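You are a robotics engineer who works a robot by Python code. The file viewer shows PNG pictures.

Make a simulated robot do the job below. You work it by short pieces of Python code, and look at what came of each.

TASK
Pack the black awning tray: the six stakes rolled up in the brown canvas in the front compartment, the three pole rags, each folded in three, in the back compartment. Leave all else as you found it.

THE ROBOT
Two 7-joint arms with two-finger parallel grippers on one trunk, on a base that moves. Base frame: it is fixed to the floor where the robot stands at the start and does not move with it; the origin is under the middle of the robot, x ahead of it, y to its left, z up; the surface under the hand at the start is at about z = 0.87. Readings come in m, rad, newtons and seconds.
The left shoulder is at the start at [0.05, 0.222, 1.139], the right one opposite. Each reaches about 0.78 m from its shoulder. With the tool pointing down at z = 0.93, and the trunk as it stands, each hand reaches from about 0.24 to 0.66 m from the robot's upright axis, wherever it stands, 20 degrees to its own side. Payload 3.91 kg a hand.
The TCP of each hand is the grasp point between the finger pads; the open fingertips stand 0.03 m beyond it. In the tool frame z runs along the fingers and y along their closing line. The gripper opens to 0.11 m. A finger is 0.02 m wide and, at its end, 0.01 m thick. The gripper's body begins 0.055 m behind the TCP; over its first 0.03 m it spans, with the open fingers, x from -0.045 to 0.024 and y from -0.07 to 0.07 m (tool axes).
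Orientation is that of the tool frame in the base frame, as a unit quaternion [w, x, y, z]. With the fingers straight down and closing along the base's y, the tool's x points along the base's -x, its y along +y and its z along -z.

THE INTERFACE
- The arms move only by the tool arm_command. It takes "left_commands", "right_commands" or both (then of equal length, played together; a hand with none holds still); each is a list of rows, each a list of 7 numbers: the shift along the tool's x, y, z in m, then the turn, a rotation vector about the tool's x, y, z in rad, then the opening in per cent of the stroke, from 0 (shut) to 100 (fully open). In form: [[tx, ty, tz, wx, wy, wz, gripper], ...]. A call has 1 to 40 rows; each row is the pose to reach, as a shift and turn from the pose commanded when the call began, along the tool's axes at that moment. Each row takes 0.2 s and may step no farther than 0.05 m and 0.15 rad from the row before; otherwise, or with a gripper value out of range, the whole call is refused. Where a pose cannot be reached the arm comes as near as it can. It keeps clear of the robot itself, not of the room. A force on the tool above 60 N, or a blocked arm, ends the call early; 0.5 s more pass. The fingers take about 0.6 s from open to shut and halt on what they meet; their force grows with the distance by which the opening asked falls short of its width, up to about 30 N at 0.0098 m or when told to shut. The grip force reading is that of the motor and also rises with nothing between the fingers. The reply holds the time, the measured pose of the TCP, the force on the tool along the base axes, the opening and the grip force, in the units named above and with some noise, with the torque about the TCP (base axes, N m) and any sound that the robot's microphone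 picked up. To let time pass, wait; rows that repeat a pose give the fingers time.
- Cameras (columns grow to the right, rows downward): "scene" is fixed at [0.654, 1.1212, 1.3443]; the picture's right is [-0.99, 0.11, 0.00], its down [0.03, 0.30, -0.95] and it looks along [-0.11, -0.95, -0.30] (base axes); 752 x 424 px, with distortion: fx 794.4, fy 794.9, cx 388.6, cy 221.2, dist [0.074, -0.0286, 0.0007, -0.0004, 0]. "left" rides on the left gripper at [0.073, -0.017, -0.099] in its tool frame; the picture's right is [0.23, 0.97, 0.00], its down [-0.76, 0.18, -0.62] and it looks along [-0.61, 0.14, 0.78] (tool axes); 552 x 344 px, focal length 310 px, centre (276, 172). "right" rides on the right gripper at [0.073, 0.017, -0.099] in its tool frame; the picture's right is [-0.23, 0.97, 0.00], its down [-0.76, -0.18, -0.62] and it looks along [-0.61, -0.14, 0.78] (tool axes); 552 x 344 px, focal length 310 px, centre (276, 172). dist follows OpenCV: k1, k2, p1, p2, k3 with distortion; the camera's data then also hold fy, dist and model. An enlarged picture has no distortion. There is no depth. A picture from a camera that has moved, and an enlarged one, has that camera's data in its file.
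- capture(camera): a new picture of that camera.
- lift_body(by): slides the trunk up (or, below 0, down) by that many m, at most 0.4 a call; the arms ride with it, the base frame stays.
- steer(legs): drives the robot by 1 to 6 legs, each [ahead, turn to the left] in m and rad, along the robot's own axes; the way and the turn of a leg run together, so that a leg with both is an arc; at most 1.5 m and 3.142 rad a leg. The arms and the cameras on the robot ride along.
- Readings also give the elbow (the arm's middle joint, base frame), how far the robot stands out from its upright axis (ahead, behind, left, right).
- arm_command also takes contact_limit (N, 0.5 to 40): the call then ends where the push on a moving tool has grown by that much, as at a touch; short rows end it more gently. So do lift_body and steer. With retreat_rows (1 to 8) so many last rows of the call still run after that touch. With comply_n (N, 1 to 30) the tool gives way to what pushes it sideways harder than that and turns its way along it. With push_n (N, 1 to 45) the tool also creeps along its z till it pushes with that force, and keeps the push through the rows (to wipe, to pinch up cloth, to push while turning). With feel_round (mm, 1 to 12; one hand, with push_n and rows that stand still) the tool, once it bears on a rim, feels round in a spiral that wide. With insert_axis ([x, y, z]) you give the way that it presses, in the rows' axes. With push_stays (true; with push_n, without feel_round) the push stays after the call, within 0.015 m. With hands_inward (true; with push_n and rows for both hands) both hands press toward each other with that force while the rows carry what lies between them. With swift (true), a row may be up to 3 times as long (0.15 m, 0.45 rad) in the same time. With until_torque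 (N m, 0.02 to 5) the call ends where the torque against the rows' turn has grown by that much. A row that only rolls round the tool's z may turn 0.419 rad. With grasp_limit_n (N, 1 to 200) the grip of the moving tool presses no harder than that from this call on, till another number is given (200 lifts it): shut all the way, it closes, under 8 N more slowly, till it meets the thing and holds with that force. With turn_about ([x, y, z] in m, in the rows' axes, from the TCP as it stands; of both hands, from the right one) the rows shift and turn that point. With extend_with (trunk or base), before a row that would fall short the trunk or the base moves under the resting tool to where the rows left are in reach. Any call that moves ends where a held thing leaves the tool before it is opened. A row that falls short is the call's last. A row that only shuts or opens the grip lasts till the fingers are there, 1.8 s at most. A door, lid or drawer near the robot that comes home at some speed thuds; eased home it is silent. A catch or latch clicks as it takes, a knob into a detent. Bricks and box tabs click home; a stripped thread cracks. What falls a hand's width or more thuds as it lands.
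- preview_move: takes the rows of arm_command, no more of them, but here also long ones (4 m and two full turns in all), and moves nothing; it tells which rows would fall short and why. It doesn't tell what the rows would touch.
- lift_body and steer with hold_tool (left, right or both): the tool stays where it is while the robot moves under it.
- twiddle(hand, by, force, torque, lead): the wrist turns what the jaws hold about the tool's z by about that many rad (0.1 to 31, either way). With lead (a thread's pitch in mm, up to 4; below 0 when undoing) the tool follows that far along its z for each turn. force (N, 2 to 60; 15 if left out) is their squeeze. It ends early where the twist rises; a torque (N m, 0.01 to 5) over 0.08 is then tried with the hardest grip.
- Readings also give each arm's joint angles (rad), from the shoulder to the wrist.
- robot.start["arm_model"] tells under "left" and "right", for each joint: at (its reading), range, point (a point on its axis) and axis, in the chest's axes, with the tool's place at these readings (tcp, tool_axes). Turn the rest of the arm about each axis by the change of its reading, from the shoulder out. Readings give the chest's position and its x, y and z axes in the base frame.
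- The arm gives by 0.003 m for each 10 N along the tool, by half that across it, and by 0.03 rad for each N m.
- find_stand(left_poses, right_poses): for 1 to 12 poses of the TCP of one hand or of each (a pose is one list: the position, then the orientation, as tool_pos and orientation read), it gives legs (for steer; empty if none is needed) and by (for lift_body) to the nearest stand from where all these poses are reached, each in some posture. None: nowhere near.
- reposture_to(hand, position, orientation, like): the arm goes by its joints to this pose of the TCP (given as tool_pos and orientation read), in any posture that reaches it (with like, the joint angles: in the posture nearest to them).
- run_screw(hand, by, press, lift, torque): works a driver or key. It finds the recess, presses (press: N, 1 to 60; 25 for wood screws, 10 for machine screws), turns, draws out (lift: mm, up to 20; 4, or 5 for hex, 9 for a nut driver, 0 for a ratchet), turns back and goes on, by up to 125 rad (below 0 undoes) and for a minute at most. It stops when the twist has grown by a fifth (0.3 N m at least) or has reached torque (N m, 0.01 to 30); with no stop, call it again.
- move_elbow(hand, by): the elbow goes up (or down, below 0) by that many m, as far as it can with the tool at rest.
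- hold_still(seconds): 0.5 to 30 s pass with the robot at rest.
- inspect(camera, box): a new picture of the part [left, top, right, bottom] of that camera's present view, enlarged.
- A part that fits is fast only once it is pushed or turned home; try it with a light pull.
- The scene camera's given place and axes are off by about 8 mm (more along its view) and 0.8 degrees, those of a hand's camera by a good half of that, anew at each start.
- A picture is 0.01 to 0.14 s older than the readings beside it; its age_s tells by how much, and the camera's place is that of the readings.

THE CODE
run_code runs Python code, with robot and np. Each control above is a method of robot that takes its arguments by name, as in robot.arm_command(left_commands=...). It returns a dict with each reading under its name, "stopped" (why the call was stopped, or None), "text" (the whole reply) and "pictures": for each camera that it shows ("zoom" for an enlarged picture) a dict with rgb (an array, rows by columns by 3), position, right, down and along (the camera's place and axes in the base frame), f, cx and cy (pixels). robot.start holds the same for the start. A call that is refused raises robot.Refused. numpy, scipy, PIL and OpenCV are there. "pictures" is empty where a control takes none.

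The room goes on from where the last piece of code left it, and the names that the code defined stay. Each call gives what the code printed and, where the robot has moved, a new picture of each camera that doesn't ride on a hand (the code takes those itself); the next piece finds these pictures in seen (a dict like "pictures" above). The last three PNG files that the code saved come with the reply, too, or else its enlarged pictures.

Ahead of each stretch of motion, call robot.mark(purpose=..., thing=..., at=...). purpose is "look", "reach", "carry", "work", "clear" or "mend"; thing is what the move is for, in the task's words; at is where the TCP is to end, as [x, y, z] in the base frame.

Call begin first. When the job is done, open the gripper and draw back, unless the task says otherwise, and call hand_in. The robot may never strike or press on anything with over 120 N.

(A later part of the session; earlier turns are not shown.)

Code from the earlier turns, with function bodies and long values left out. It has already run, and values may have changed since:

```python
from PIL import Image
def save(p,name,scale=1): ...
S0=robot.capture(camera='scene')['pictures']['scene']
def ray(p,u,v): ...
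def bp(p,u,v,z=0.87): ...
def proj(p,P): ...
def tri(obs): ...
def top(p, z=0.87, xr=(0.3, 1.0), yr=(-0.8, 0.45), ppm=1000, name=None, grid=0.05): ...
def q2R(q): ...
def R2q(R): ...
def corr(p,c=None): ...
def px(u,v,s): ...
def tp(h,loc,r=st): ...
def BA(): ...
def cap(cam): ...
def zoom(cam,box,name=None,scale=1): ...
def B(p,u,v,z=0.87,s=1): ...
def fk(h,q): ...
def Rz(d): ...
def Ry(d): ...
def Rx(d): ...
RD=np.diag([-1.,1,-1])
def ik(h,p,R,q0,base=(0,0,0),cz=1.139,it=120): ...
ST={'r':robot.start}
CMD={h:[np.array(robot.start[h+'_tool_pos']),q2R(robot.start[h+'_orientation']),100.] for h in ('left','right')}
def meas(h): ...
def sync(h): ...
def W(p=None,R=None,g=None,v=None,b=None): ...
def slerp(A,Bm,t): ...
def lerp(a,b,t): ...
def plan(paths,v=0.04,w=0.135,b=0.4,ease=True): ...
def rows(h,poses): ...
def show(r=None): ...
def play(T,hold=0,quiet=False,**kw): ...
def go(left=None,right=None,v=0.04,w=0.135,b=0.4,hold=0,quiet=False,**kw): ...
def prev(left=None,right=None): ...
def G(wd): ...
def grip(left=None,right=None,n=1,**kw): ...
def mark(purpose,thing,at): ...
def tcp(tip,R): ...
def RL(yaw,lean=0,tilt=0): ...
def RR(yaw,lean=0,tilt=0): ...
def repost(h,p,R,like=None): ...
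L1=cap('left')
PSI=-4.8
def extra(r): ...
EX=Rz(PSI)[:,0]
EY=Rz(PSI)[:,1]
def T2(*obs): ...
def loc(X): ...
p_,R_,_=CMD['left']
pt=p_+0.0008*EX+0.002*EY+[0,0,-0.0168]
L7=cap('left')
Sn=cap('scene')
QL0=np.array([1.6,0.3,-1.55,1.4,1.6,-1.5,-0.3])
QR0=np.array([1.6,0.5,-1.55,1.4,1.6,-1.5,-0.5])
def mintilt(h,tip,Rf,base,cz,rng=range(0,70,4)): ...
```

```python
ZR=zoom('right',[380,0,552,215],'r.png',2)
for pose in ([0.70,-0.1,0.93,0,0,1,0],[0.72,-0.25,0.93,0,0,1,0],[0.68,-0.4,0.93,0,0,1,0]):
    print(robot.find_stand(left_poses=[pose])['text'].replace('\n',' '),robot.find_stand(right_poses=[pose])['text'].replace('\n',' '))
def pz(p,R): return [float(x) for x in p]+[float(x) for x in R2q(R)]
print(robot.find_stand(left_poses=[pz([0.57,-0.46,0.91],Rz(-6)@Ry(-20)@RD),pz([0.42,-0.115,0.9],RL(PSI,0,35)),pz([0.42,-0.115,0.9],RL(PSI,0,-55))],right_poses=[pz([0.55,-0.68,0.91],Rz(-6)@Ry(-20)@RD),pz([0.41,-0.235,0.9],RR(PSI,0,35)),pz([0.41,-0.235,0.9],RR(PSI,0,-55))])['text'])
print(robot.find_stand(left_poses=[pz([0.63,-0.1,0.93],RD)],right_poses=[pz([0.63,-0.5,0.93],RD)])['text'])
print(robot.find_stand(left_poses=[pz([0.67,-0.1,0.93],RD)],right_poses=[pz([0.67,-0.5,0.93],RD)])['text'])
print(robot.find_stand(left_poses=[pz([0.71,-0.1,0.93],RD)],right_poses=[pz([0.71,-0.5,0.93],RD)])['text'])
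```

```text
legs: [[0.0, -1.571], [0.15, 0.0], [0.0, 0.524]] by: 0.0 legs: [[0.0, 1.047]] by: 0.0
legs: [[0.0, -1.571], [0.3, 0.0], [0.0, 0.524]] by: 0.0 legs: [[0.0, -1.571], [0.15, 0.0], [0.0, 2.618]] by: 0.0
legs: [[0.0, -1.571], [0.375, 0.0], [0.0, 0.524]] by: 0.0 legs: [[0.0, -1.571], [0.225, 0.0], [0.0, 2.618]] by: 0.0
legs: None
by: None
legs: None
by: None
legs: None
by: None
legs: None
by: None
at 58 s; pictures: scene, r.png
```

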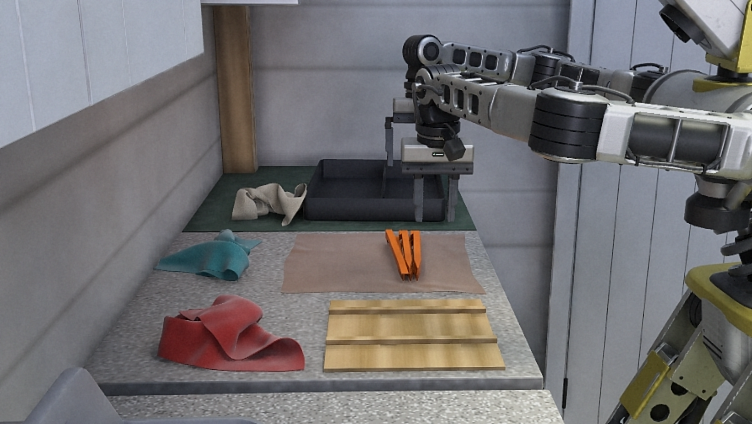

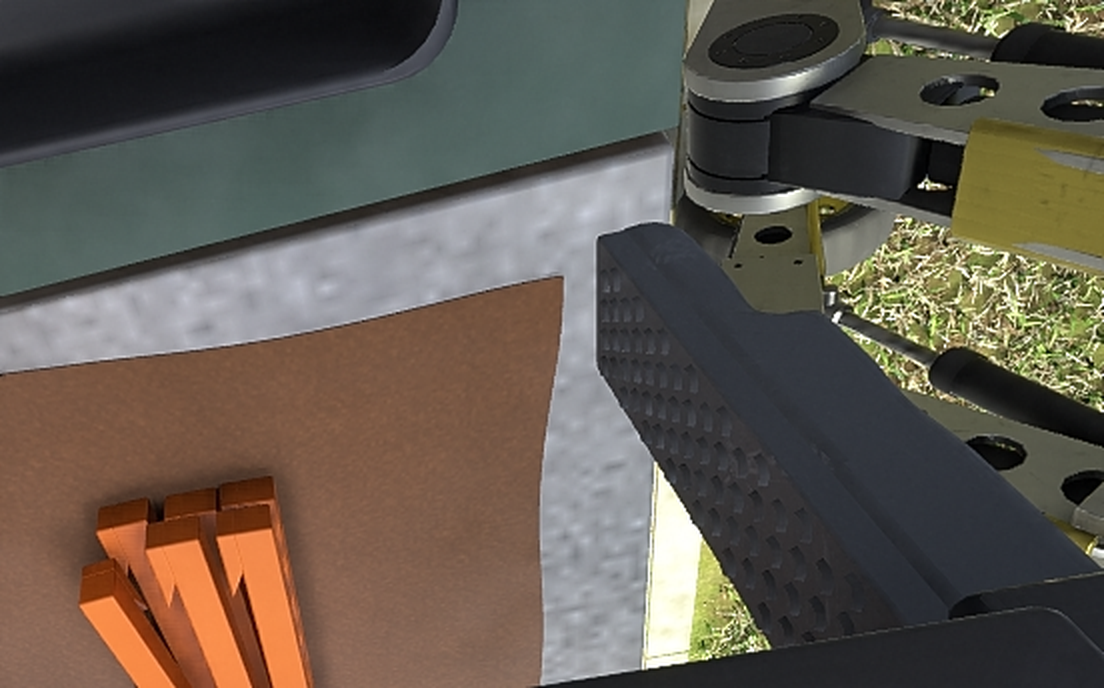

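```python
def prev(left=None,right=None,quiet=False):
    a={}
    for h,x in (('left',left),('right',right)):
        if x is not None:
            k=[];c=tuple(CMD[h])
            for y in x: c=(c[0] if y['p'] is None else y['p'],c[1] if y['R'] is None else y['R'],c[2] if y['g'] is None else y['g']);k.append(c)
            a[h+'_commands']=rows(h,k)
    t=robot.preview_move(**a)['text']
    ok='every row is in reach' in t and 'short' not in t
    if not(ok and quiet): print(t)
    return ok
def sgo(left=None,right=None,**kw):
    if not prev(left,right,True): raise Exception('out of reach')
    return go(left,right,**kw)
b0=np.array([-0.002,0.0017,0]);b1=np.array([0.01,-0.26,0]);H1=-7.
def rel(p,R): return b0+Rz(-H1)@(np.array(p)-b1),Rz(-H1)@R
pl,Rl=rel([0.405,-0.083,0.99],RL(PSI));pr,Rr=rel([0.39,-0.253,0.99],RR(PSI))
mark('reach','brown canvas',[0.385,-0.165,0.90])
r=sgo(left=[W(pl,Rl,G(0.04))],right=[W(pr,Rr,G(0.04))],v=0.045)
print(r['stands out'],r['right_elbow'],r['left_elbow'])
```

```text
l [0.3684 0.2256 0.9897] z [ 0. -0. -1.] err 0.0003 0.005 F [1.3, 0.2, -0.8] w 0.04 gf 0.1 q [1.7, 1.0, -1.6, 2.1, 1.7, -1.6, -0.5]
r [0.3746 0.055  0.99  ] z [-0.  0. -1.] err 0.0003 0.006 F [-1.5, -2.4, 0.1] w 0.0398 gf 0.0 q [1.7, 0.1, -1.6, 1.6, 1.7, -1.6, -0.1]
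[0.43, 0.29, 0.53, 0.29] [0.346, -0.232, 1.171] [0.214, 0.47, 1.164]
at 60 s; pictures: scene
```

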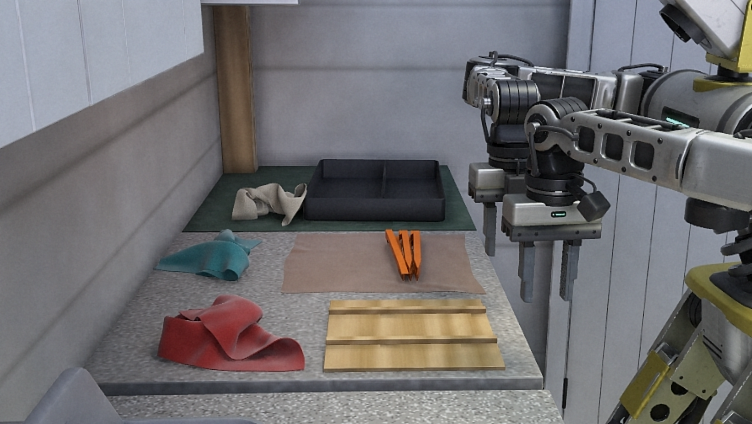

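```python
Sx=cap('scene');Lx=cap('left');Rx_=cap('right');save(Lx,'l.png',1.5);save(Rx_,'r.png',1.5)
Z8=zoom('scene',[295,145,475,240])
a=(np.clip(Z8['rgb']/255.*2.0,0,1)**0.8*255).astype(np.uint8)
Image.fromarray(a).resize((1504,842),Image.LANCZOS).save('z1.png')
```

```text
at 60 s; pictures: l.png, r.png, z1.png
```

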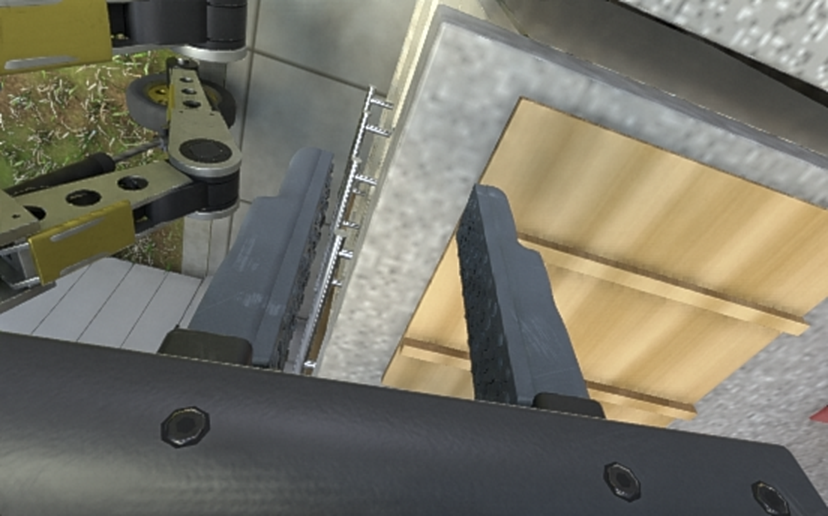

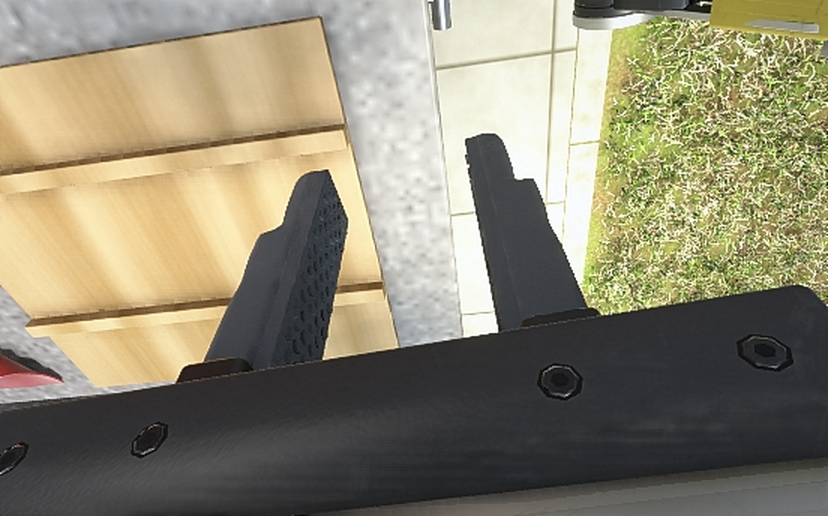

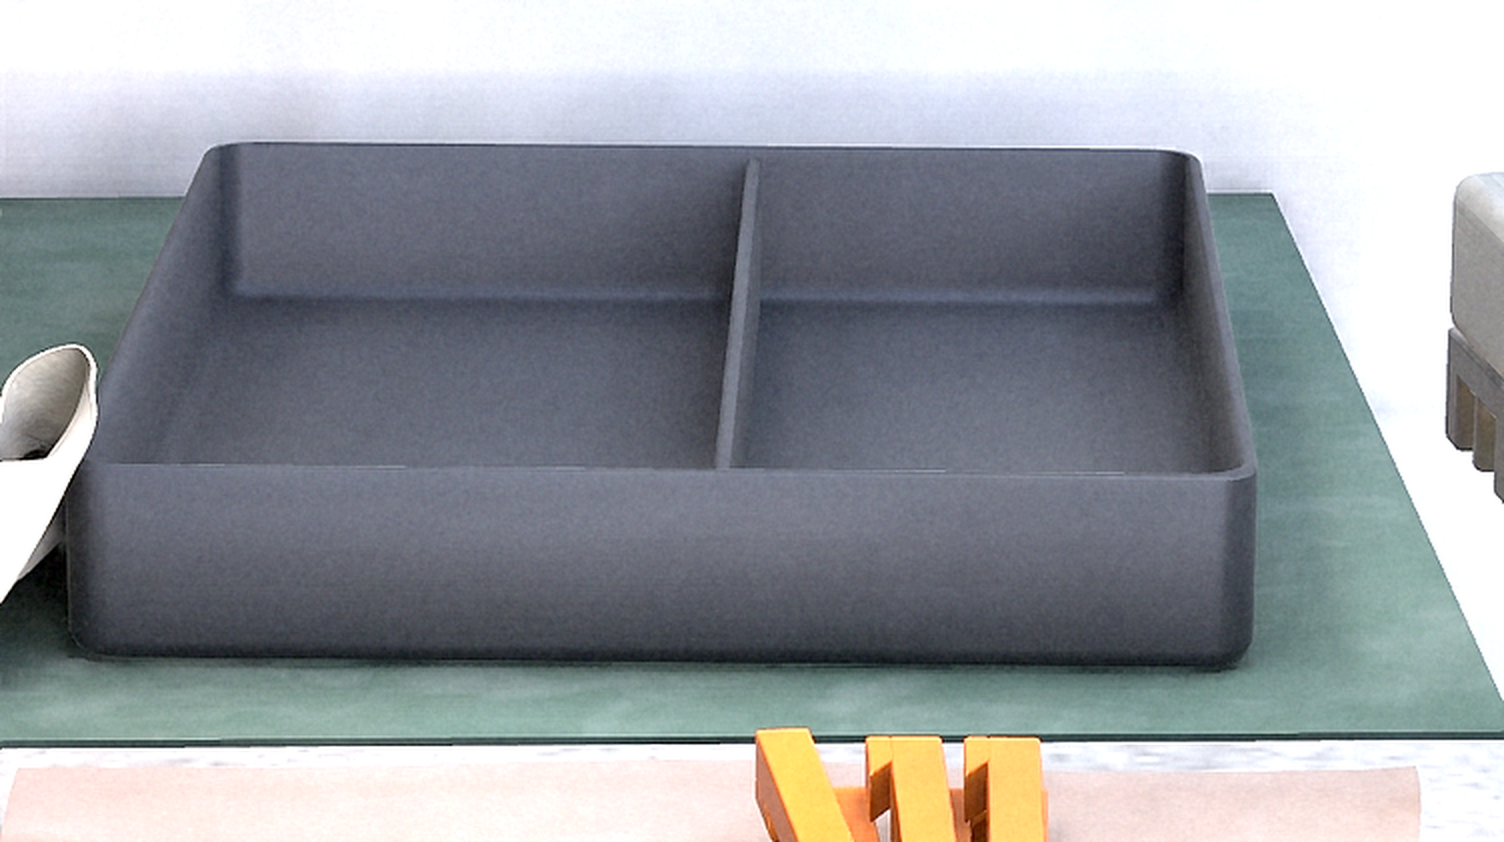

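```python
r=robot.steer(legs=[[0,1.571],[-0.262,0],[0,-1.571-np.radians(7)]]);ST['r']=r
print(r['text'])
sync('left');sync('right')
L8=cap('left');R8=cap('right');save(L8,'l.png',2);save(R8,'r.png',2)
```

```text
time_s: 70.1
left_tool_pos: [0.3922, -0.0801, 0.9889]
left_orientation: [0.001, 0.736, 0.677, -0.001]
left_wrist_force: [-0.7, 2.4, 0.7]
left_moment: [-0.43, 0.03, -0.08]
left_gripper_width: 0.04
left_finger_force: 0.1
left_joint angles: [1.731, 1.047, -1.604, 2.121, 1.695, -1.616, -0.459]
left_elbow: [0.269, 0.181, 1.163]
right_tool_pos: [0.3782, -0.2505, 0.9897]
right_orientation: [-0.001, -0.676, 0.737, 0.001]
right_wrist_force: [-2.1, 0.1, 0.2]
right_moment: [0.04, -0.2, 0.03]
right_gripper_width: 0.0398
right_finger_force: 0.1
right_joint angles: [1.702, 0.101, -1.571, 1.637, 1.703, -1.576, -0.068]
right_elbow: [0.315, -0.532, 1.176]
trunk travel left (down, up): [-0.379, 0.104]
robot x, y, heading: [-0.0021, -0.261, -0.121]
stands out: [0.43, 0.29, 0.53, 0.29]
chest position: [-0.0004, -0.2601, 1.1368]
chest axes: [[0.9928, -0.1199, 0.0], [0.1199, 0.9928, 0.0001], [0.0, -0.0001, 1.0]]
at 70 s; pictures: scene, l.png, r.png
```

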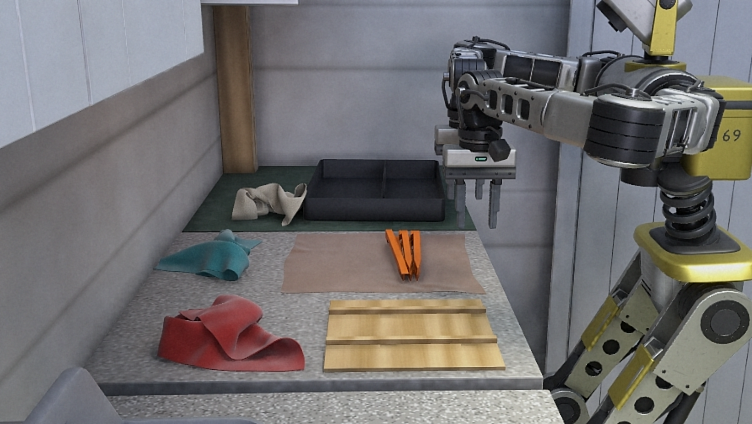

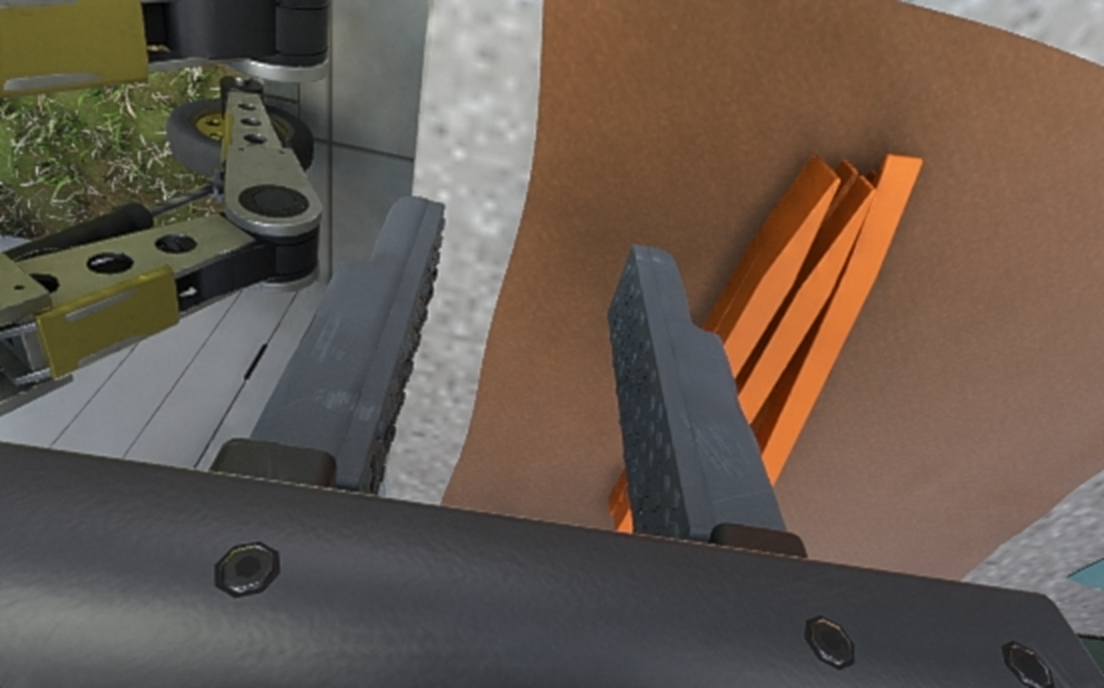

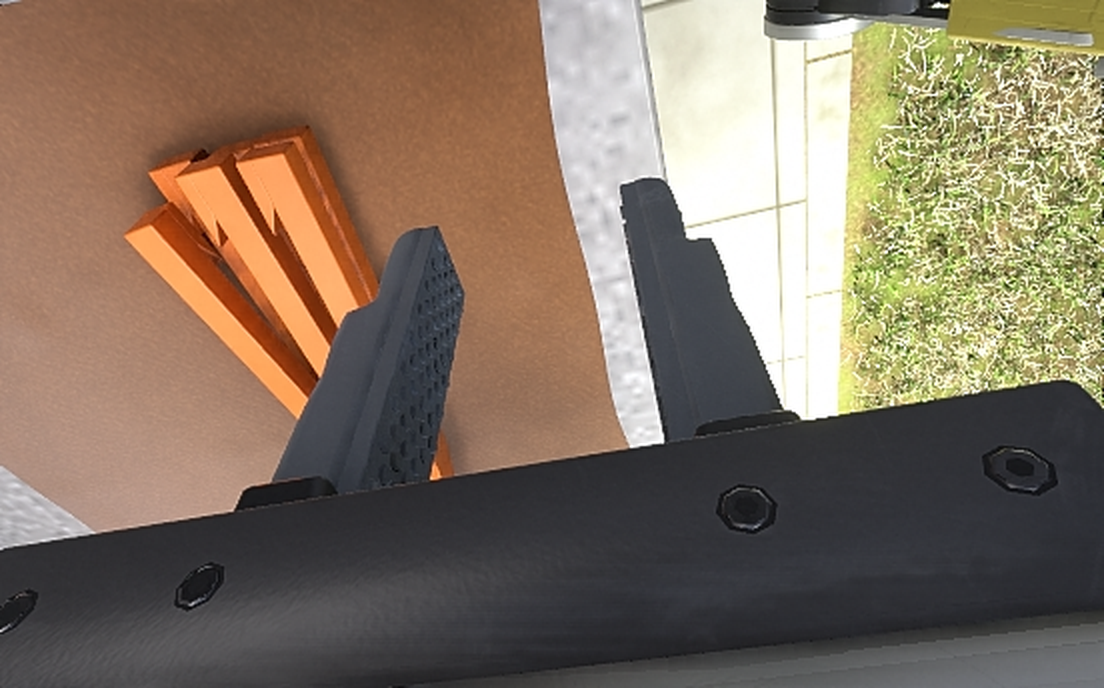

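```python
BASE=(-0.002,-0.261,-6.93)
a=top(corr(L8),z=0.871,xr=(0.32,0.58),yr=(-0.36,0.02),ppm=2500,grid=0.02)
b=top(corr(R8),z=0.871,xr=(0.32,0.58),yr=(-0.36,0.02),ppm=2500,grid=0.02)
Image.fromarray(np.vstack([a,b])).save('t1.png')
print([B(L8,*uv,0.871,2) for uv in [(543,10),(537,130),(510,270),(480,380),(455,470)]])
print([B(R8,*uv,0.871,2) for uv in [(540,10),(549,110),(575,250),(600,350),(620,425)]])
```

```text
[array([ 0.3871, -0.0457,  0.871 ]), array([ 0.3902, -0.0817,  0.871 ]), array([ 0.387 , -0.1377,  0.871 ]), array([ 0.3799, -0.197 ,  0.871 ]), array([ 0.372 , -0.2605,  0.871 ])]
[array([ 0.3696, -0.2807,  0.871 ]), array([ 0.3764, -0.2512,  0.871 ]), array([ 0.3836, -0.197 ,  0.871 ]), array([ 0.3876, -0.1454,  0.871 ]), array([ 0.3907, -0.0967,  0.871 ])]
at 70 s; pictures: t1.png
```

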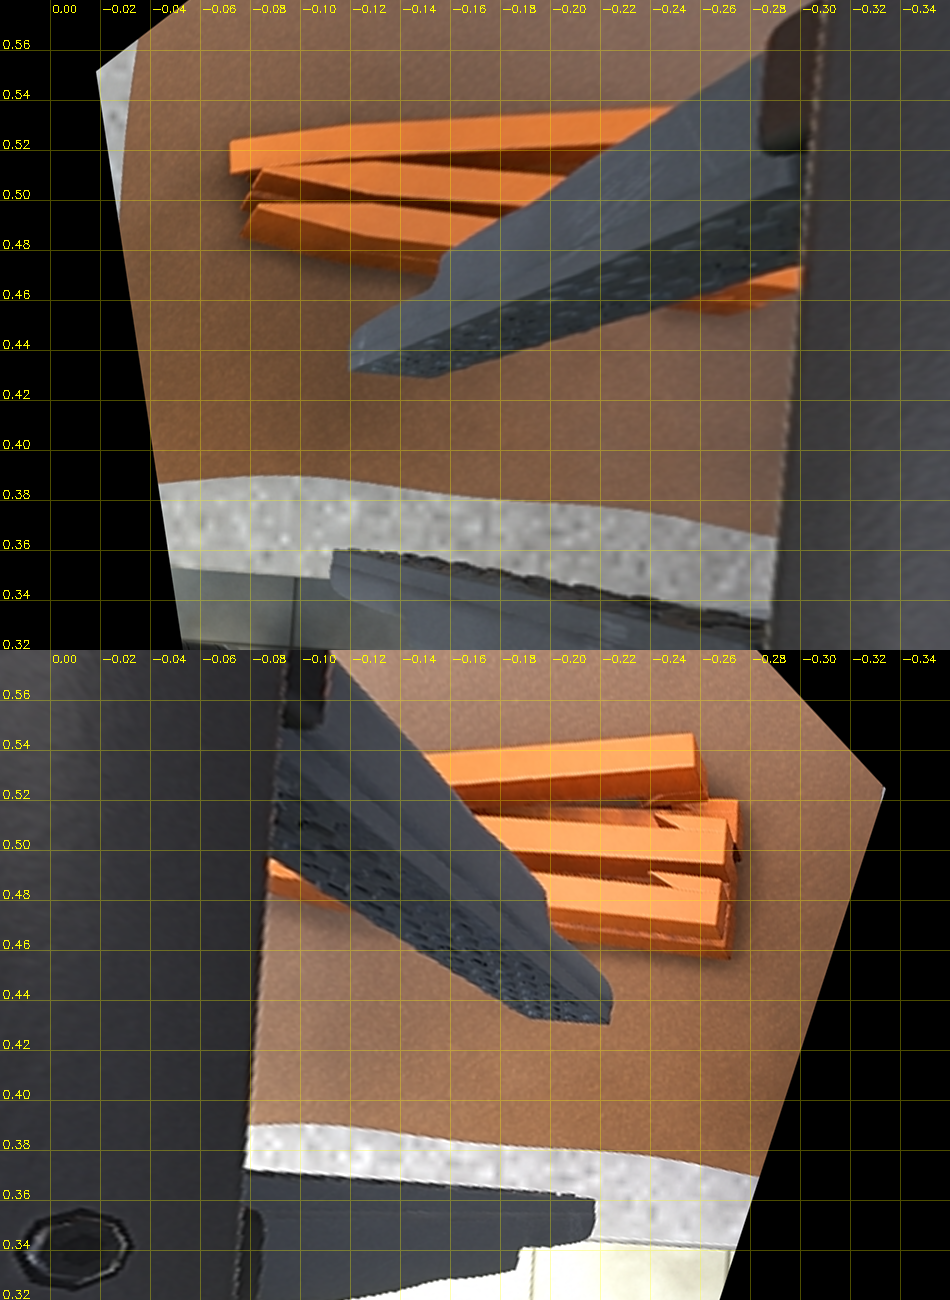

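```python
eL=np.array([0.390,-0.085,0.874]);eR=np.array([0.3755,-0.250,0.874])
tL=eL+0.016*EX;tR=eR+0.016*EX
mark('reach','brown canvas',tcp(tL,RL(PSI)))
sgo(left=[W(tcp(tL+[0,0,0.02],RL(PSI)),RL(PSI),G(0.036)),W(tcp(tL,RL(PSI)),v=0.015)],right=[W(tcp(tR+[0,0,0.02],RR(PSI)),RR(PSI),G(0.036)),W(tcp(tR,RR(PSI)),v=0.015)],quiet=True)
T={h:[tuple(CMD[h])]*4+[(CMD[h][0],CMD[h][1],0)] for h in CMD}
r=play(T,push_n=5)
print(r['text'])
L9=cap('left');R9=cap('right');save(L9,'l.png',2);save(R9,'r.png',2)
Z=zoom('scene',[380,215,520,300],'z1.png',1.5)
```

```text
l [ 0.4056 -0.0859  0.9008] z [ 0. -0. -1.] err 0.0032 0.002 F [-0.1, 0.9, 5.9] w 0.0 gf 23.5 q [1.5, 1.0, -1.7, 2.1, 1.5, -1.4, -0.5]
r [ 0.3916 -0.2505  0.901 ] z [ 0. -0. -1.] err 0.0031 0.003 F [0.1, -0.5, 5.6] w 0.002 gf 30.0 q [1.5, 0.1, -1.7, 1.6, 1.5, -1.5, -0.1]
time_s: 73.6
left_tool_pos: [0.4056, -0.0859, 0.9008]
left_orientation: [0.001, 0.736, 0.677, 0.0]
left_wrist_force: [-0.1, 0.9, 5.9]
left_mean force: [-0.21, 1.17, 2.55]
left_moment: [-0.07, 0.2, 0.05]
left_gripper_width: 0.0
left_finger_force: 23.5
left_joint angles: [1.536, 1.002, -1.693, 2.061, 1.482, -1.443, -0.468]
left_elbow: [0.28, 0.172, 1.128]
right_tool_pos: [0.3916, -0.2505, 0.901]
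right_orientation: [0.001, -0.677, 0.736, -0.001]
right_wrist_force: [0.1, -0.5, 5.6]
right_mean force: [-0.23, 0.43, 3.19]
right_moment: [0.1, 0.0, -0.04]
right_gripper_width: 0.002
right_finger_force: 30.0
right_joint angles: [1.541, 0.084, -1.688, 1.58, 1.539, -1.452, -0.106]
right_elbow: [0.318, -0.527, 1.126]
left joints allow a turn about the tool's z of: [2.443, -3.491]
right joints allow a turn about the tool's z of: [3.142, -2.793]
trunk travel left (down, up): [-0.379, 0.104]
robot x, y, heading: [-0.0021, -0.261, -0.12]
stands out: [0.45, 0.29, 0.52, 0.29]
chest position: [-0.0008, -0.2601, 1.1369]
chest axes: [[0.9929, -0.119, 0.0006], [0.119, 0.9929, 0.0002], [-0.0006, -0.0001, 1.0]]
at 74 s; pictures: scene, l.png, r.png, z1.png
```

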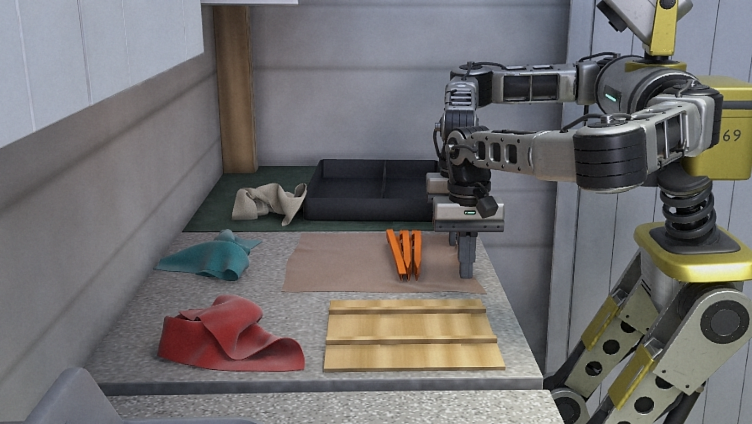

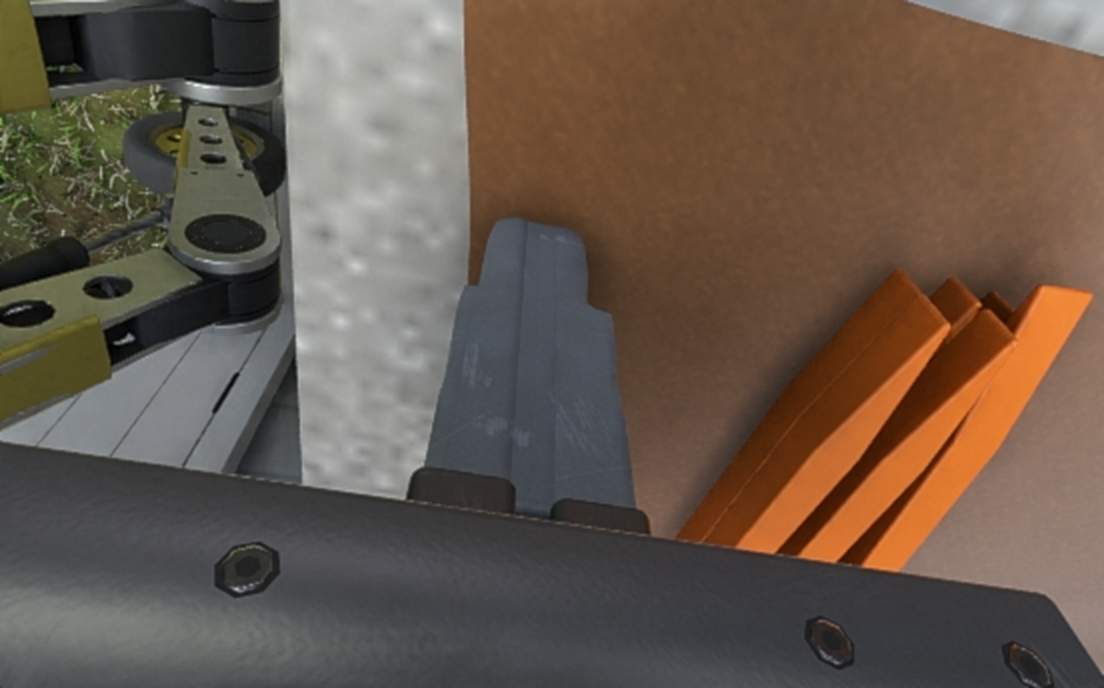

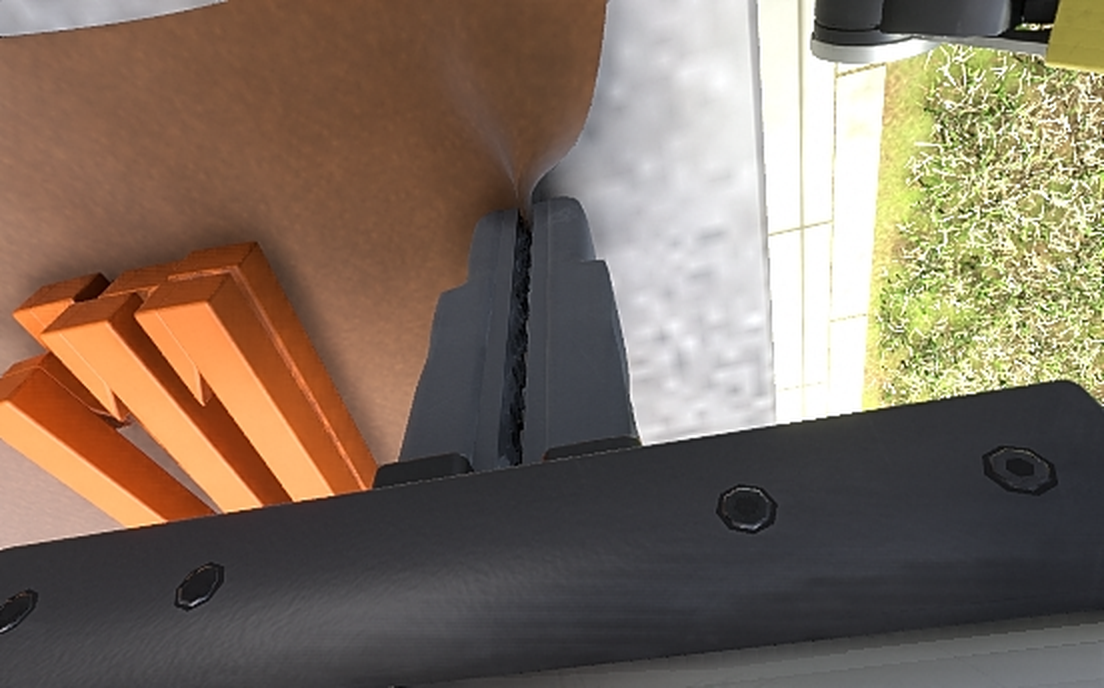

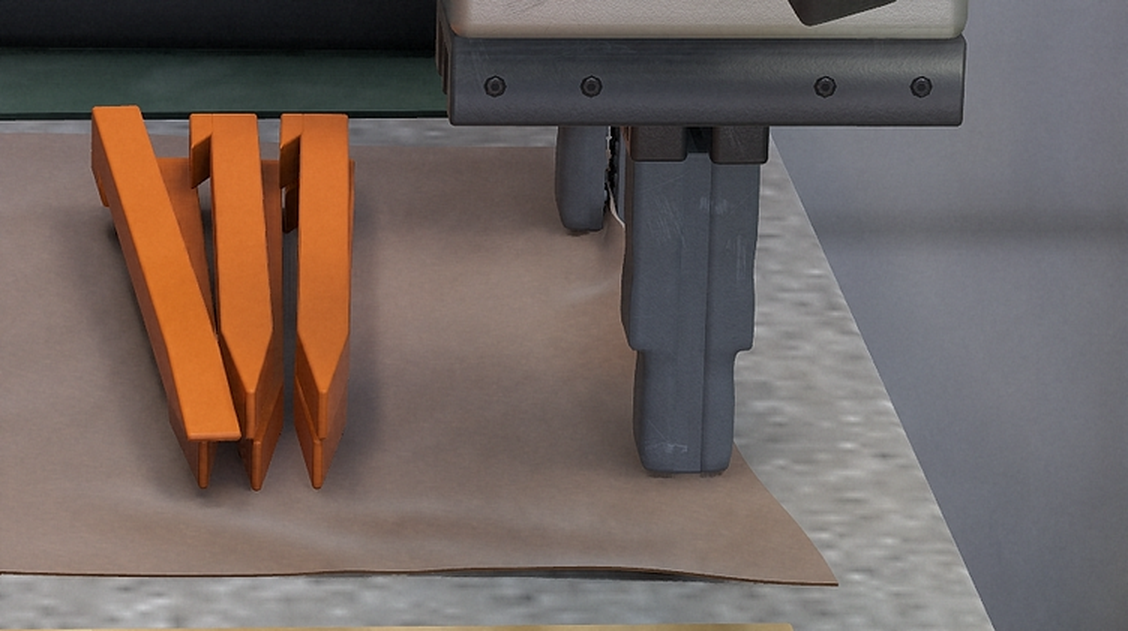

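```python
sync('left');sync('right')
CMD['left'][1]=RL(PSI);CMD['right'][1]=RR(PSI)
Rt=RL(PSI,0,-1.2);tL=np.array([0.390,-0.085,0.8715])+0.017*EX
mark('mend','brown canvas',tcp(tL,Rt))
go(left=[W(tcp(tL+[0,0,0.008],Rt),Rt,G(0.012),b=0.1),W(None,None,G(0.040),b=0.1),W(tcp(tL,Rt),v=0.01)],quiet=True)
r=play({'left':[tuple(CMD['left'])]*5},push_n=10)
L9=cap('left');save(L9,'l0.png',2)
sync('left');CMD['left'][1]=Rt
r=play({'left':[(CMD['left'][0],Rt,CMD['left'][2]),(CMD['left'][0],Rt,0)]},push_n=10)
L9=cap('left');save(L9,'l.png',2)
Z=zoom('scene',[380,215,520,300],'z1.png',1.5)
```

```text
l [ 0.4064 -0.0862  0.9002] z [ 0.02 -0.   -1.  ] err 0.0013 0.002 F [-1.9, 1.7, 8.0] w 0.04 gf 0.0 q [1.5, 1.0, -1.7, 2.1, 1.5, -1.4, -0.5]
r [ 0.3916 -0.2505  0.901 ] z [ 0. -0. -1.] err 0.0000 0.003 F [0.4, -0.4, 5.8] w 0.002 gf 29.8 q [1.5, 0.1, -1.7, 1.6, 1.5, -1.5, -0.1]
l [ 0.4075 -0.0868  0.9005] z [ 0.03 -0.01 -1.  ] err 0.0013 0.009 F [0.1, 2.4, 8.3] w 0.002 gf 30.0 q [1.5, 1.0, -1.7, 2.1, 1.5, -1.4, -0.5]
r [ 0.3915 -0.2505  0.901 ] z [ 0. -0. -1.] err 0.0001 0.003 F [0.4, -0.2, 5.1] w 0.002 gf 29.6 q [1.5, 0.1, -1.7, 1.6, 1.5, -1.5, -0.1]
at 77 s; pictures: scene, l0.png, l.png, z1.png
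```

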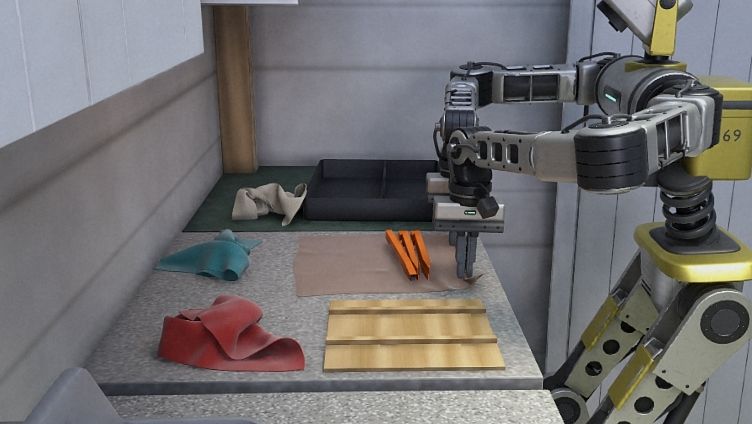

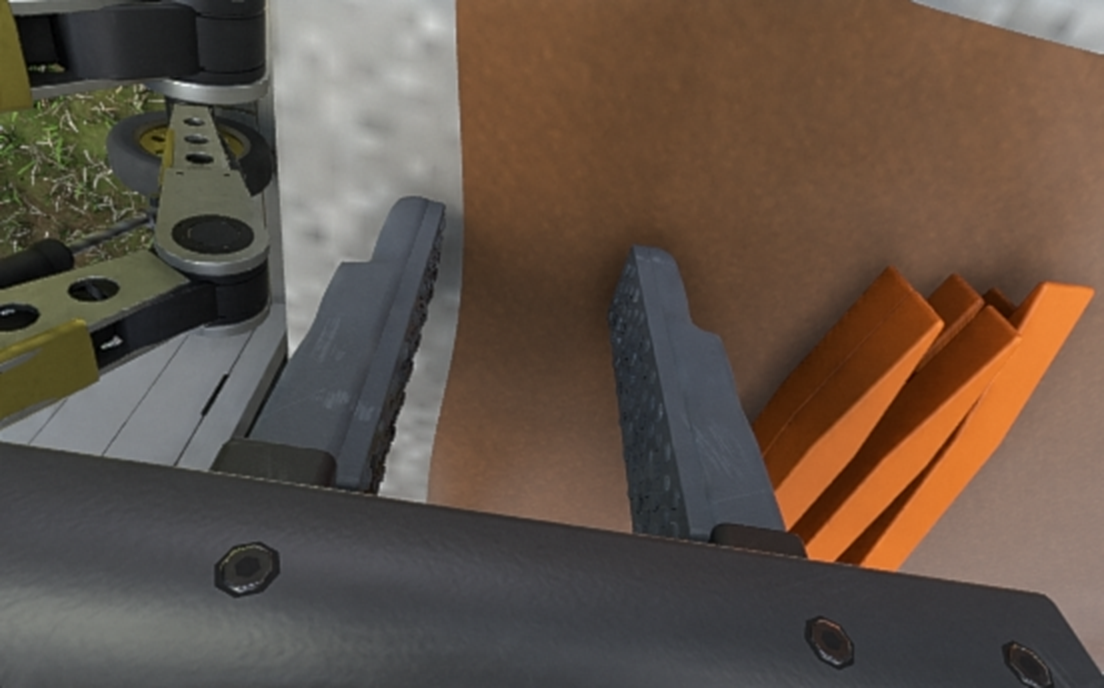

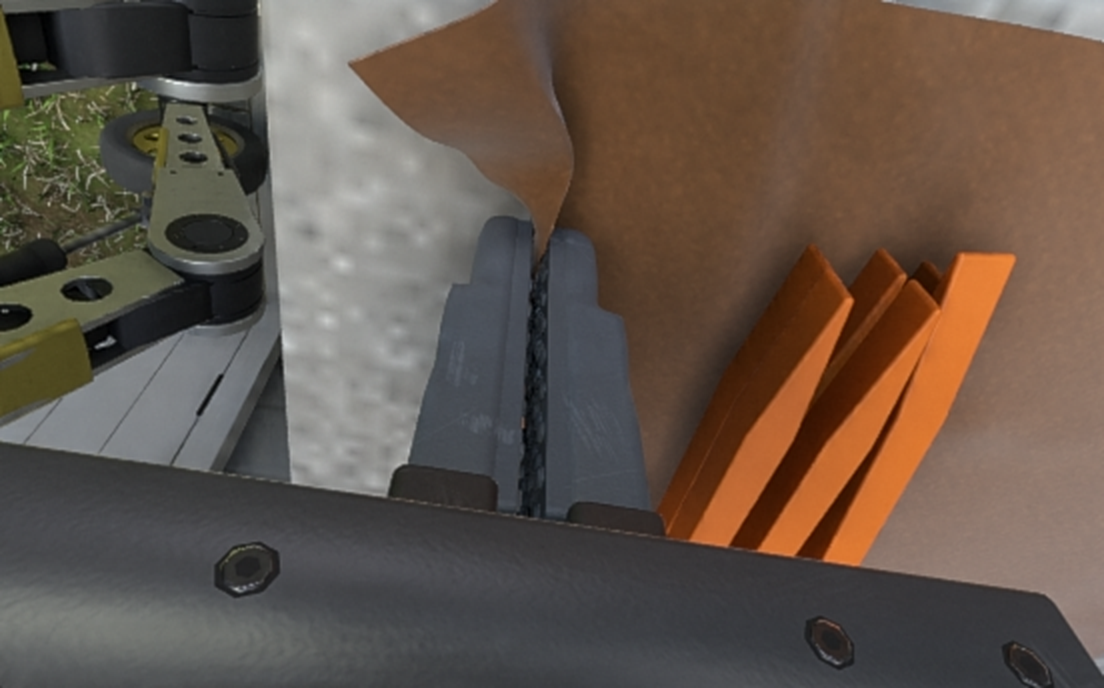

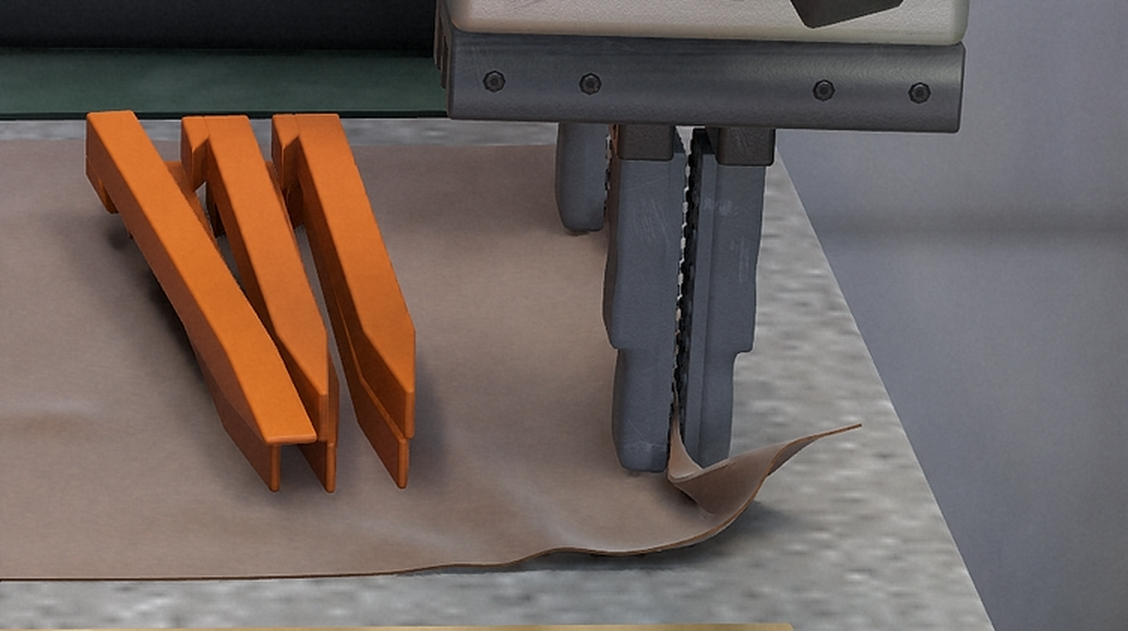

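```python
S9=cap('scene');Za=zoom('scene',[270,215,500,310],'z1.png',2)
top(corr(Za),z=0.871,xr=(0.32,0.74),yr=(-0.38,0.04),ppm=2000,grid=0.02,name='t1.png')
R9=cap('right');top(corr(R9),z=0.895,xr=(0.36,0.56),yr=(-0.32,-0.12),ppm=4000,grid=0.02,name='t2.png')
print('tips',B(Z,408,391,0.895,1.5),B(Z,327,391,0.895,1.5),B(Z,290,443,0.889,1.5),'heads',B(Z,338,114,0.895,1.5),B(Z,88,113,0.895,1.5))
```

```text
tips [ 0.4701 -0.0669  0.895 ] [ 0.4875 -0.0684  0.895 ] [ 0.4974 -0.0537  0.889 ] heads [ 0.4589 -0.2611  0.895 ] [ 0.5204 -0.2673  0.895 ]
at 77 s; pictures: z1.png, t1.png, t2.png
```

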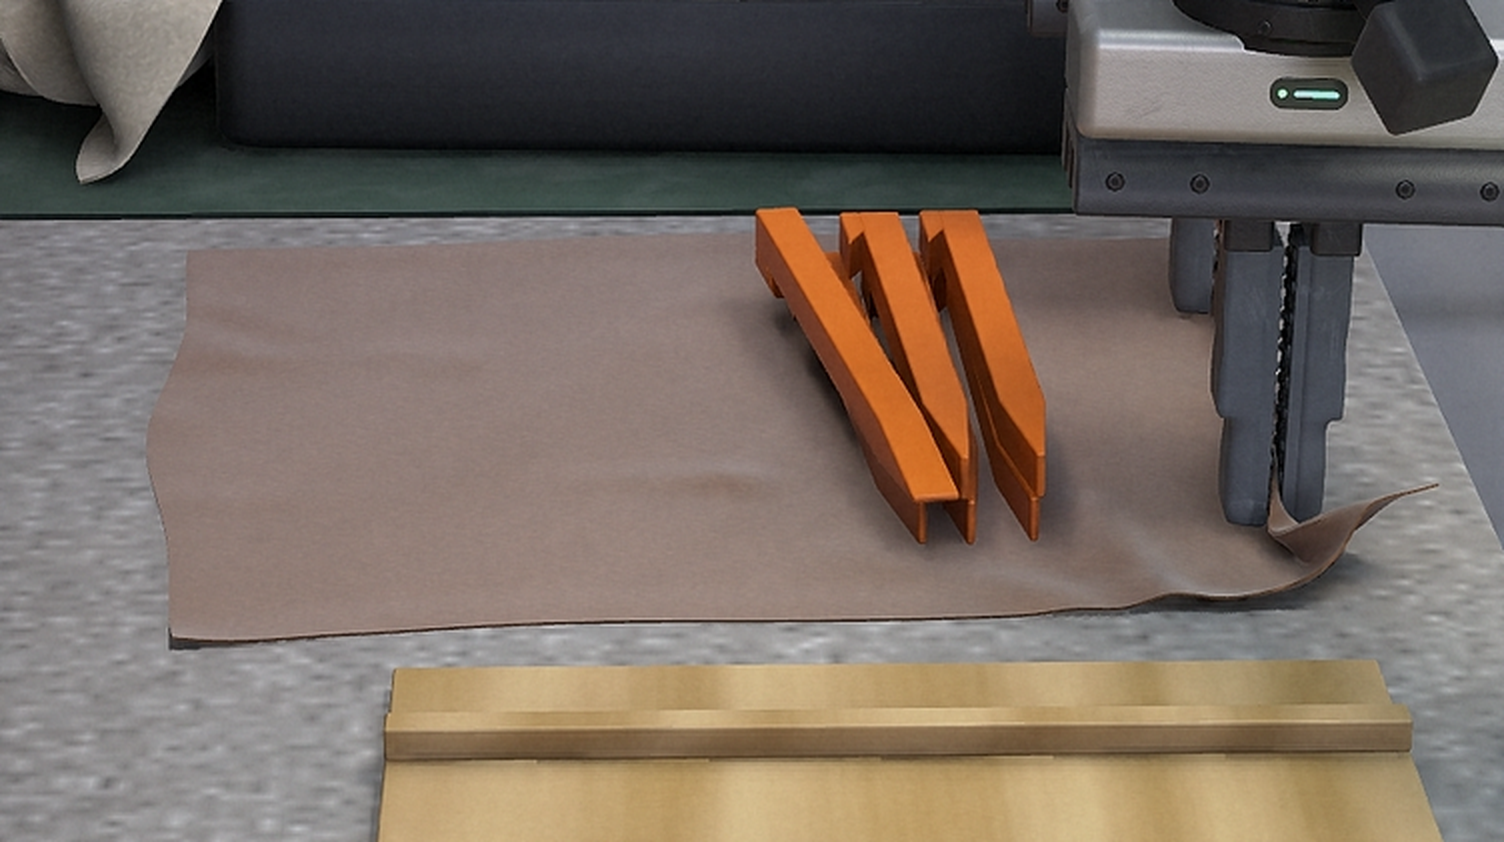

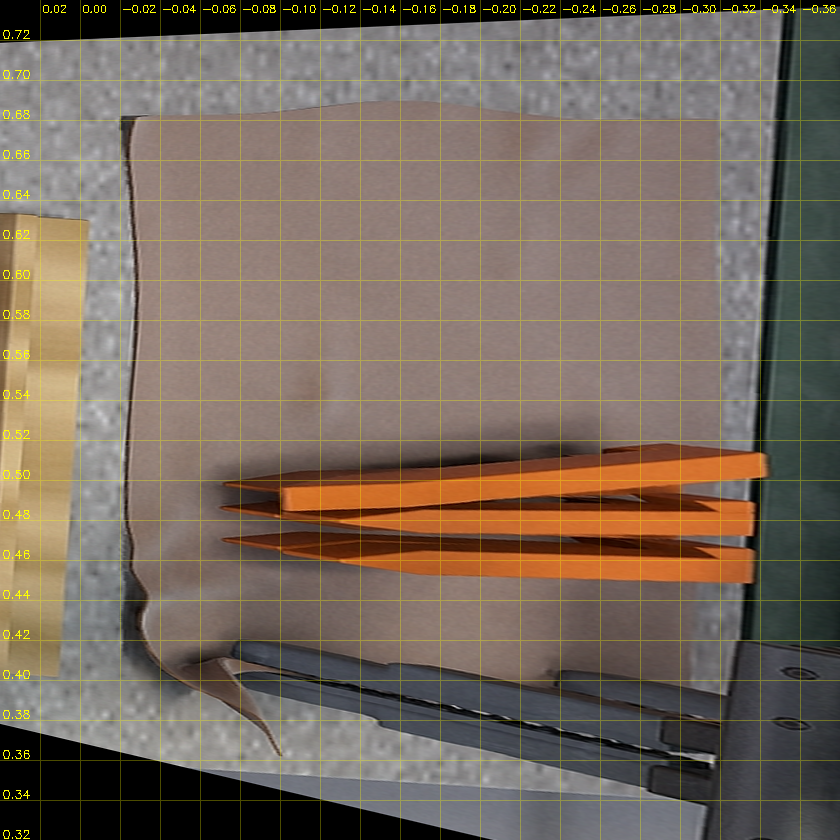

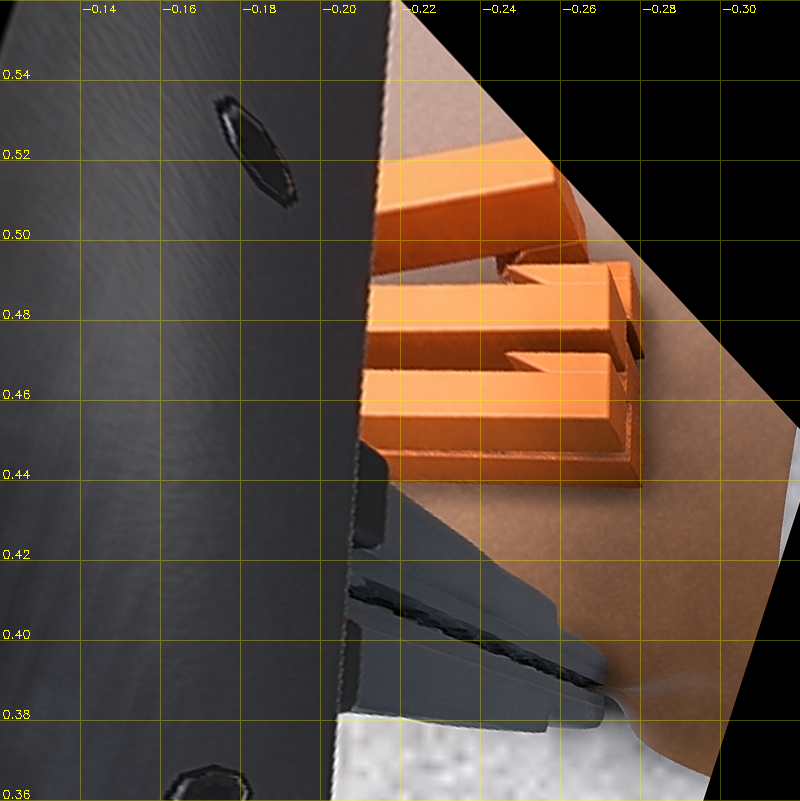

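```python
sync('left');sync('right')
PSI=-2.0;EX=Rz(PSI)[:,0];EY=Rz(PSI)[:,1]
def arcpath(Rf,y,xr,L,xf,lean):
    w=[W(tcp([xr+0.064-L-0.012,y,0.880],Rf(PSI)),Rf(PSI),v=0.015,b=0.3),W(tcp([xr-L+0.001,y,0.883],Rf(PSI)),v=0.025,b=0.15)]
    for a,t in ((145,3),(115,8),(85,15)):
        R=Rf(PSI,lean*t/25,t);w.append(W(tcp([xr+0.95*L*np.cos(np.radians(a)),y,0.872+0.93*L*np.sin(np.radians(a))],R),R,v=0.02,b=0.5))
    R=Rf(PSI,lean,25);w.append(W(tcp([xf,y,0.907],R),R,v=0.015))
    return w
wl=arcpath(RL,-0.0868,0.399,0.0555,0.440,0);wr=arcpath(RR,-0.2505,0.387,0.0655,0.447,4)
mark('work','brown canvas',wl[-1]['p'])
sgo(left=wl,right=wr)
def look(box=[370,200,530,300],s=1.5):
    global Lc,Rc,Z
    Lc=cap('left');Rc=cap('right');save(Lc,'l.png',2);save(Rc,'r.png',2);Z=zoom('scene',box,'z1.png',s)
look()
```

```text
l [ 0.452  -0.0866  0.9293] z [-0.43  0.02 -0.9 ] err 0.0050 0.011 F [-1.7, -1.5, -0.5] w 0.002 gf 29.8 q [1.5, 0.7, -1.6, 1.5, 1.9, -1.8, -0.7]
r [ 0.4595 -0.2527  0.9322] z [-0.42  0.08 -0.9 ] err 0.0020 0.008 F [-2.7, -0.4, -0.2] w 0.002 gf 30.6 q [1.5, -0.2, -1.6, 0.7, 1.9, -1.8, -0.7]
at 81 s; pictures: scene, l.png, r.png, z1.png
```

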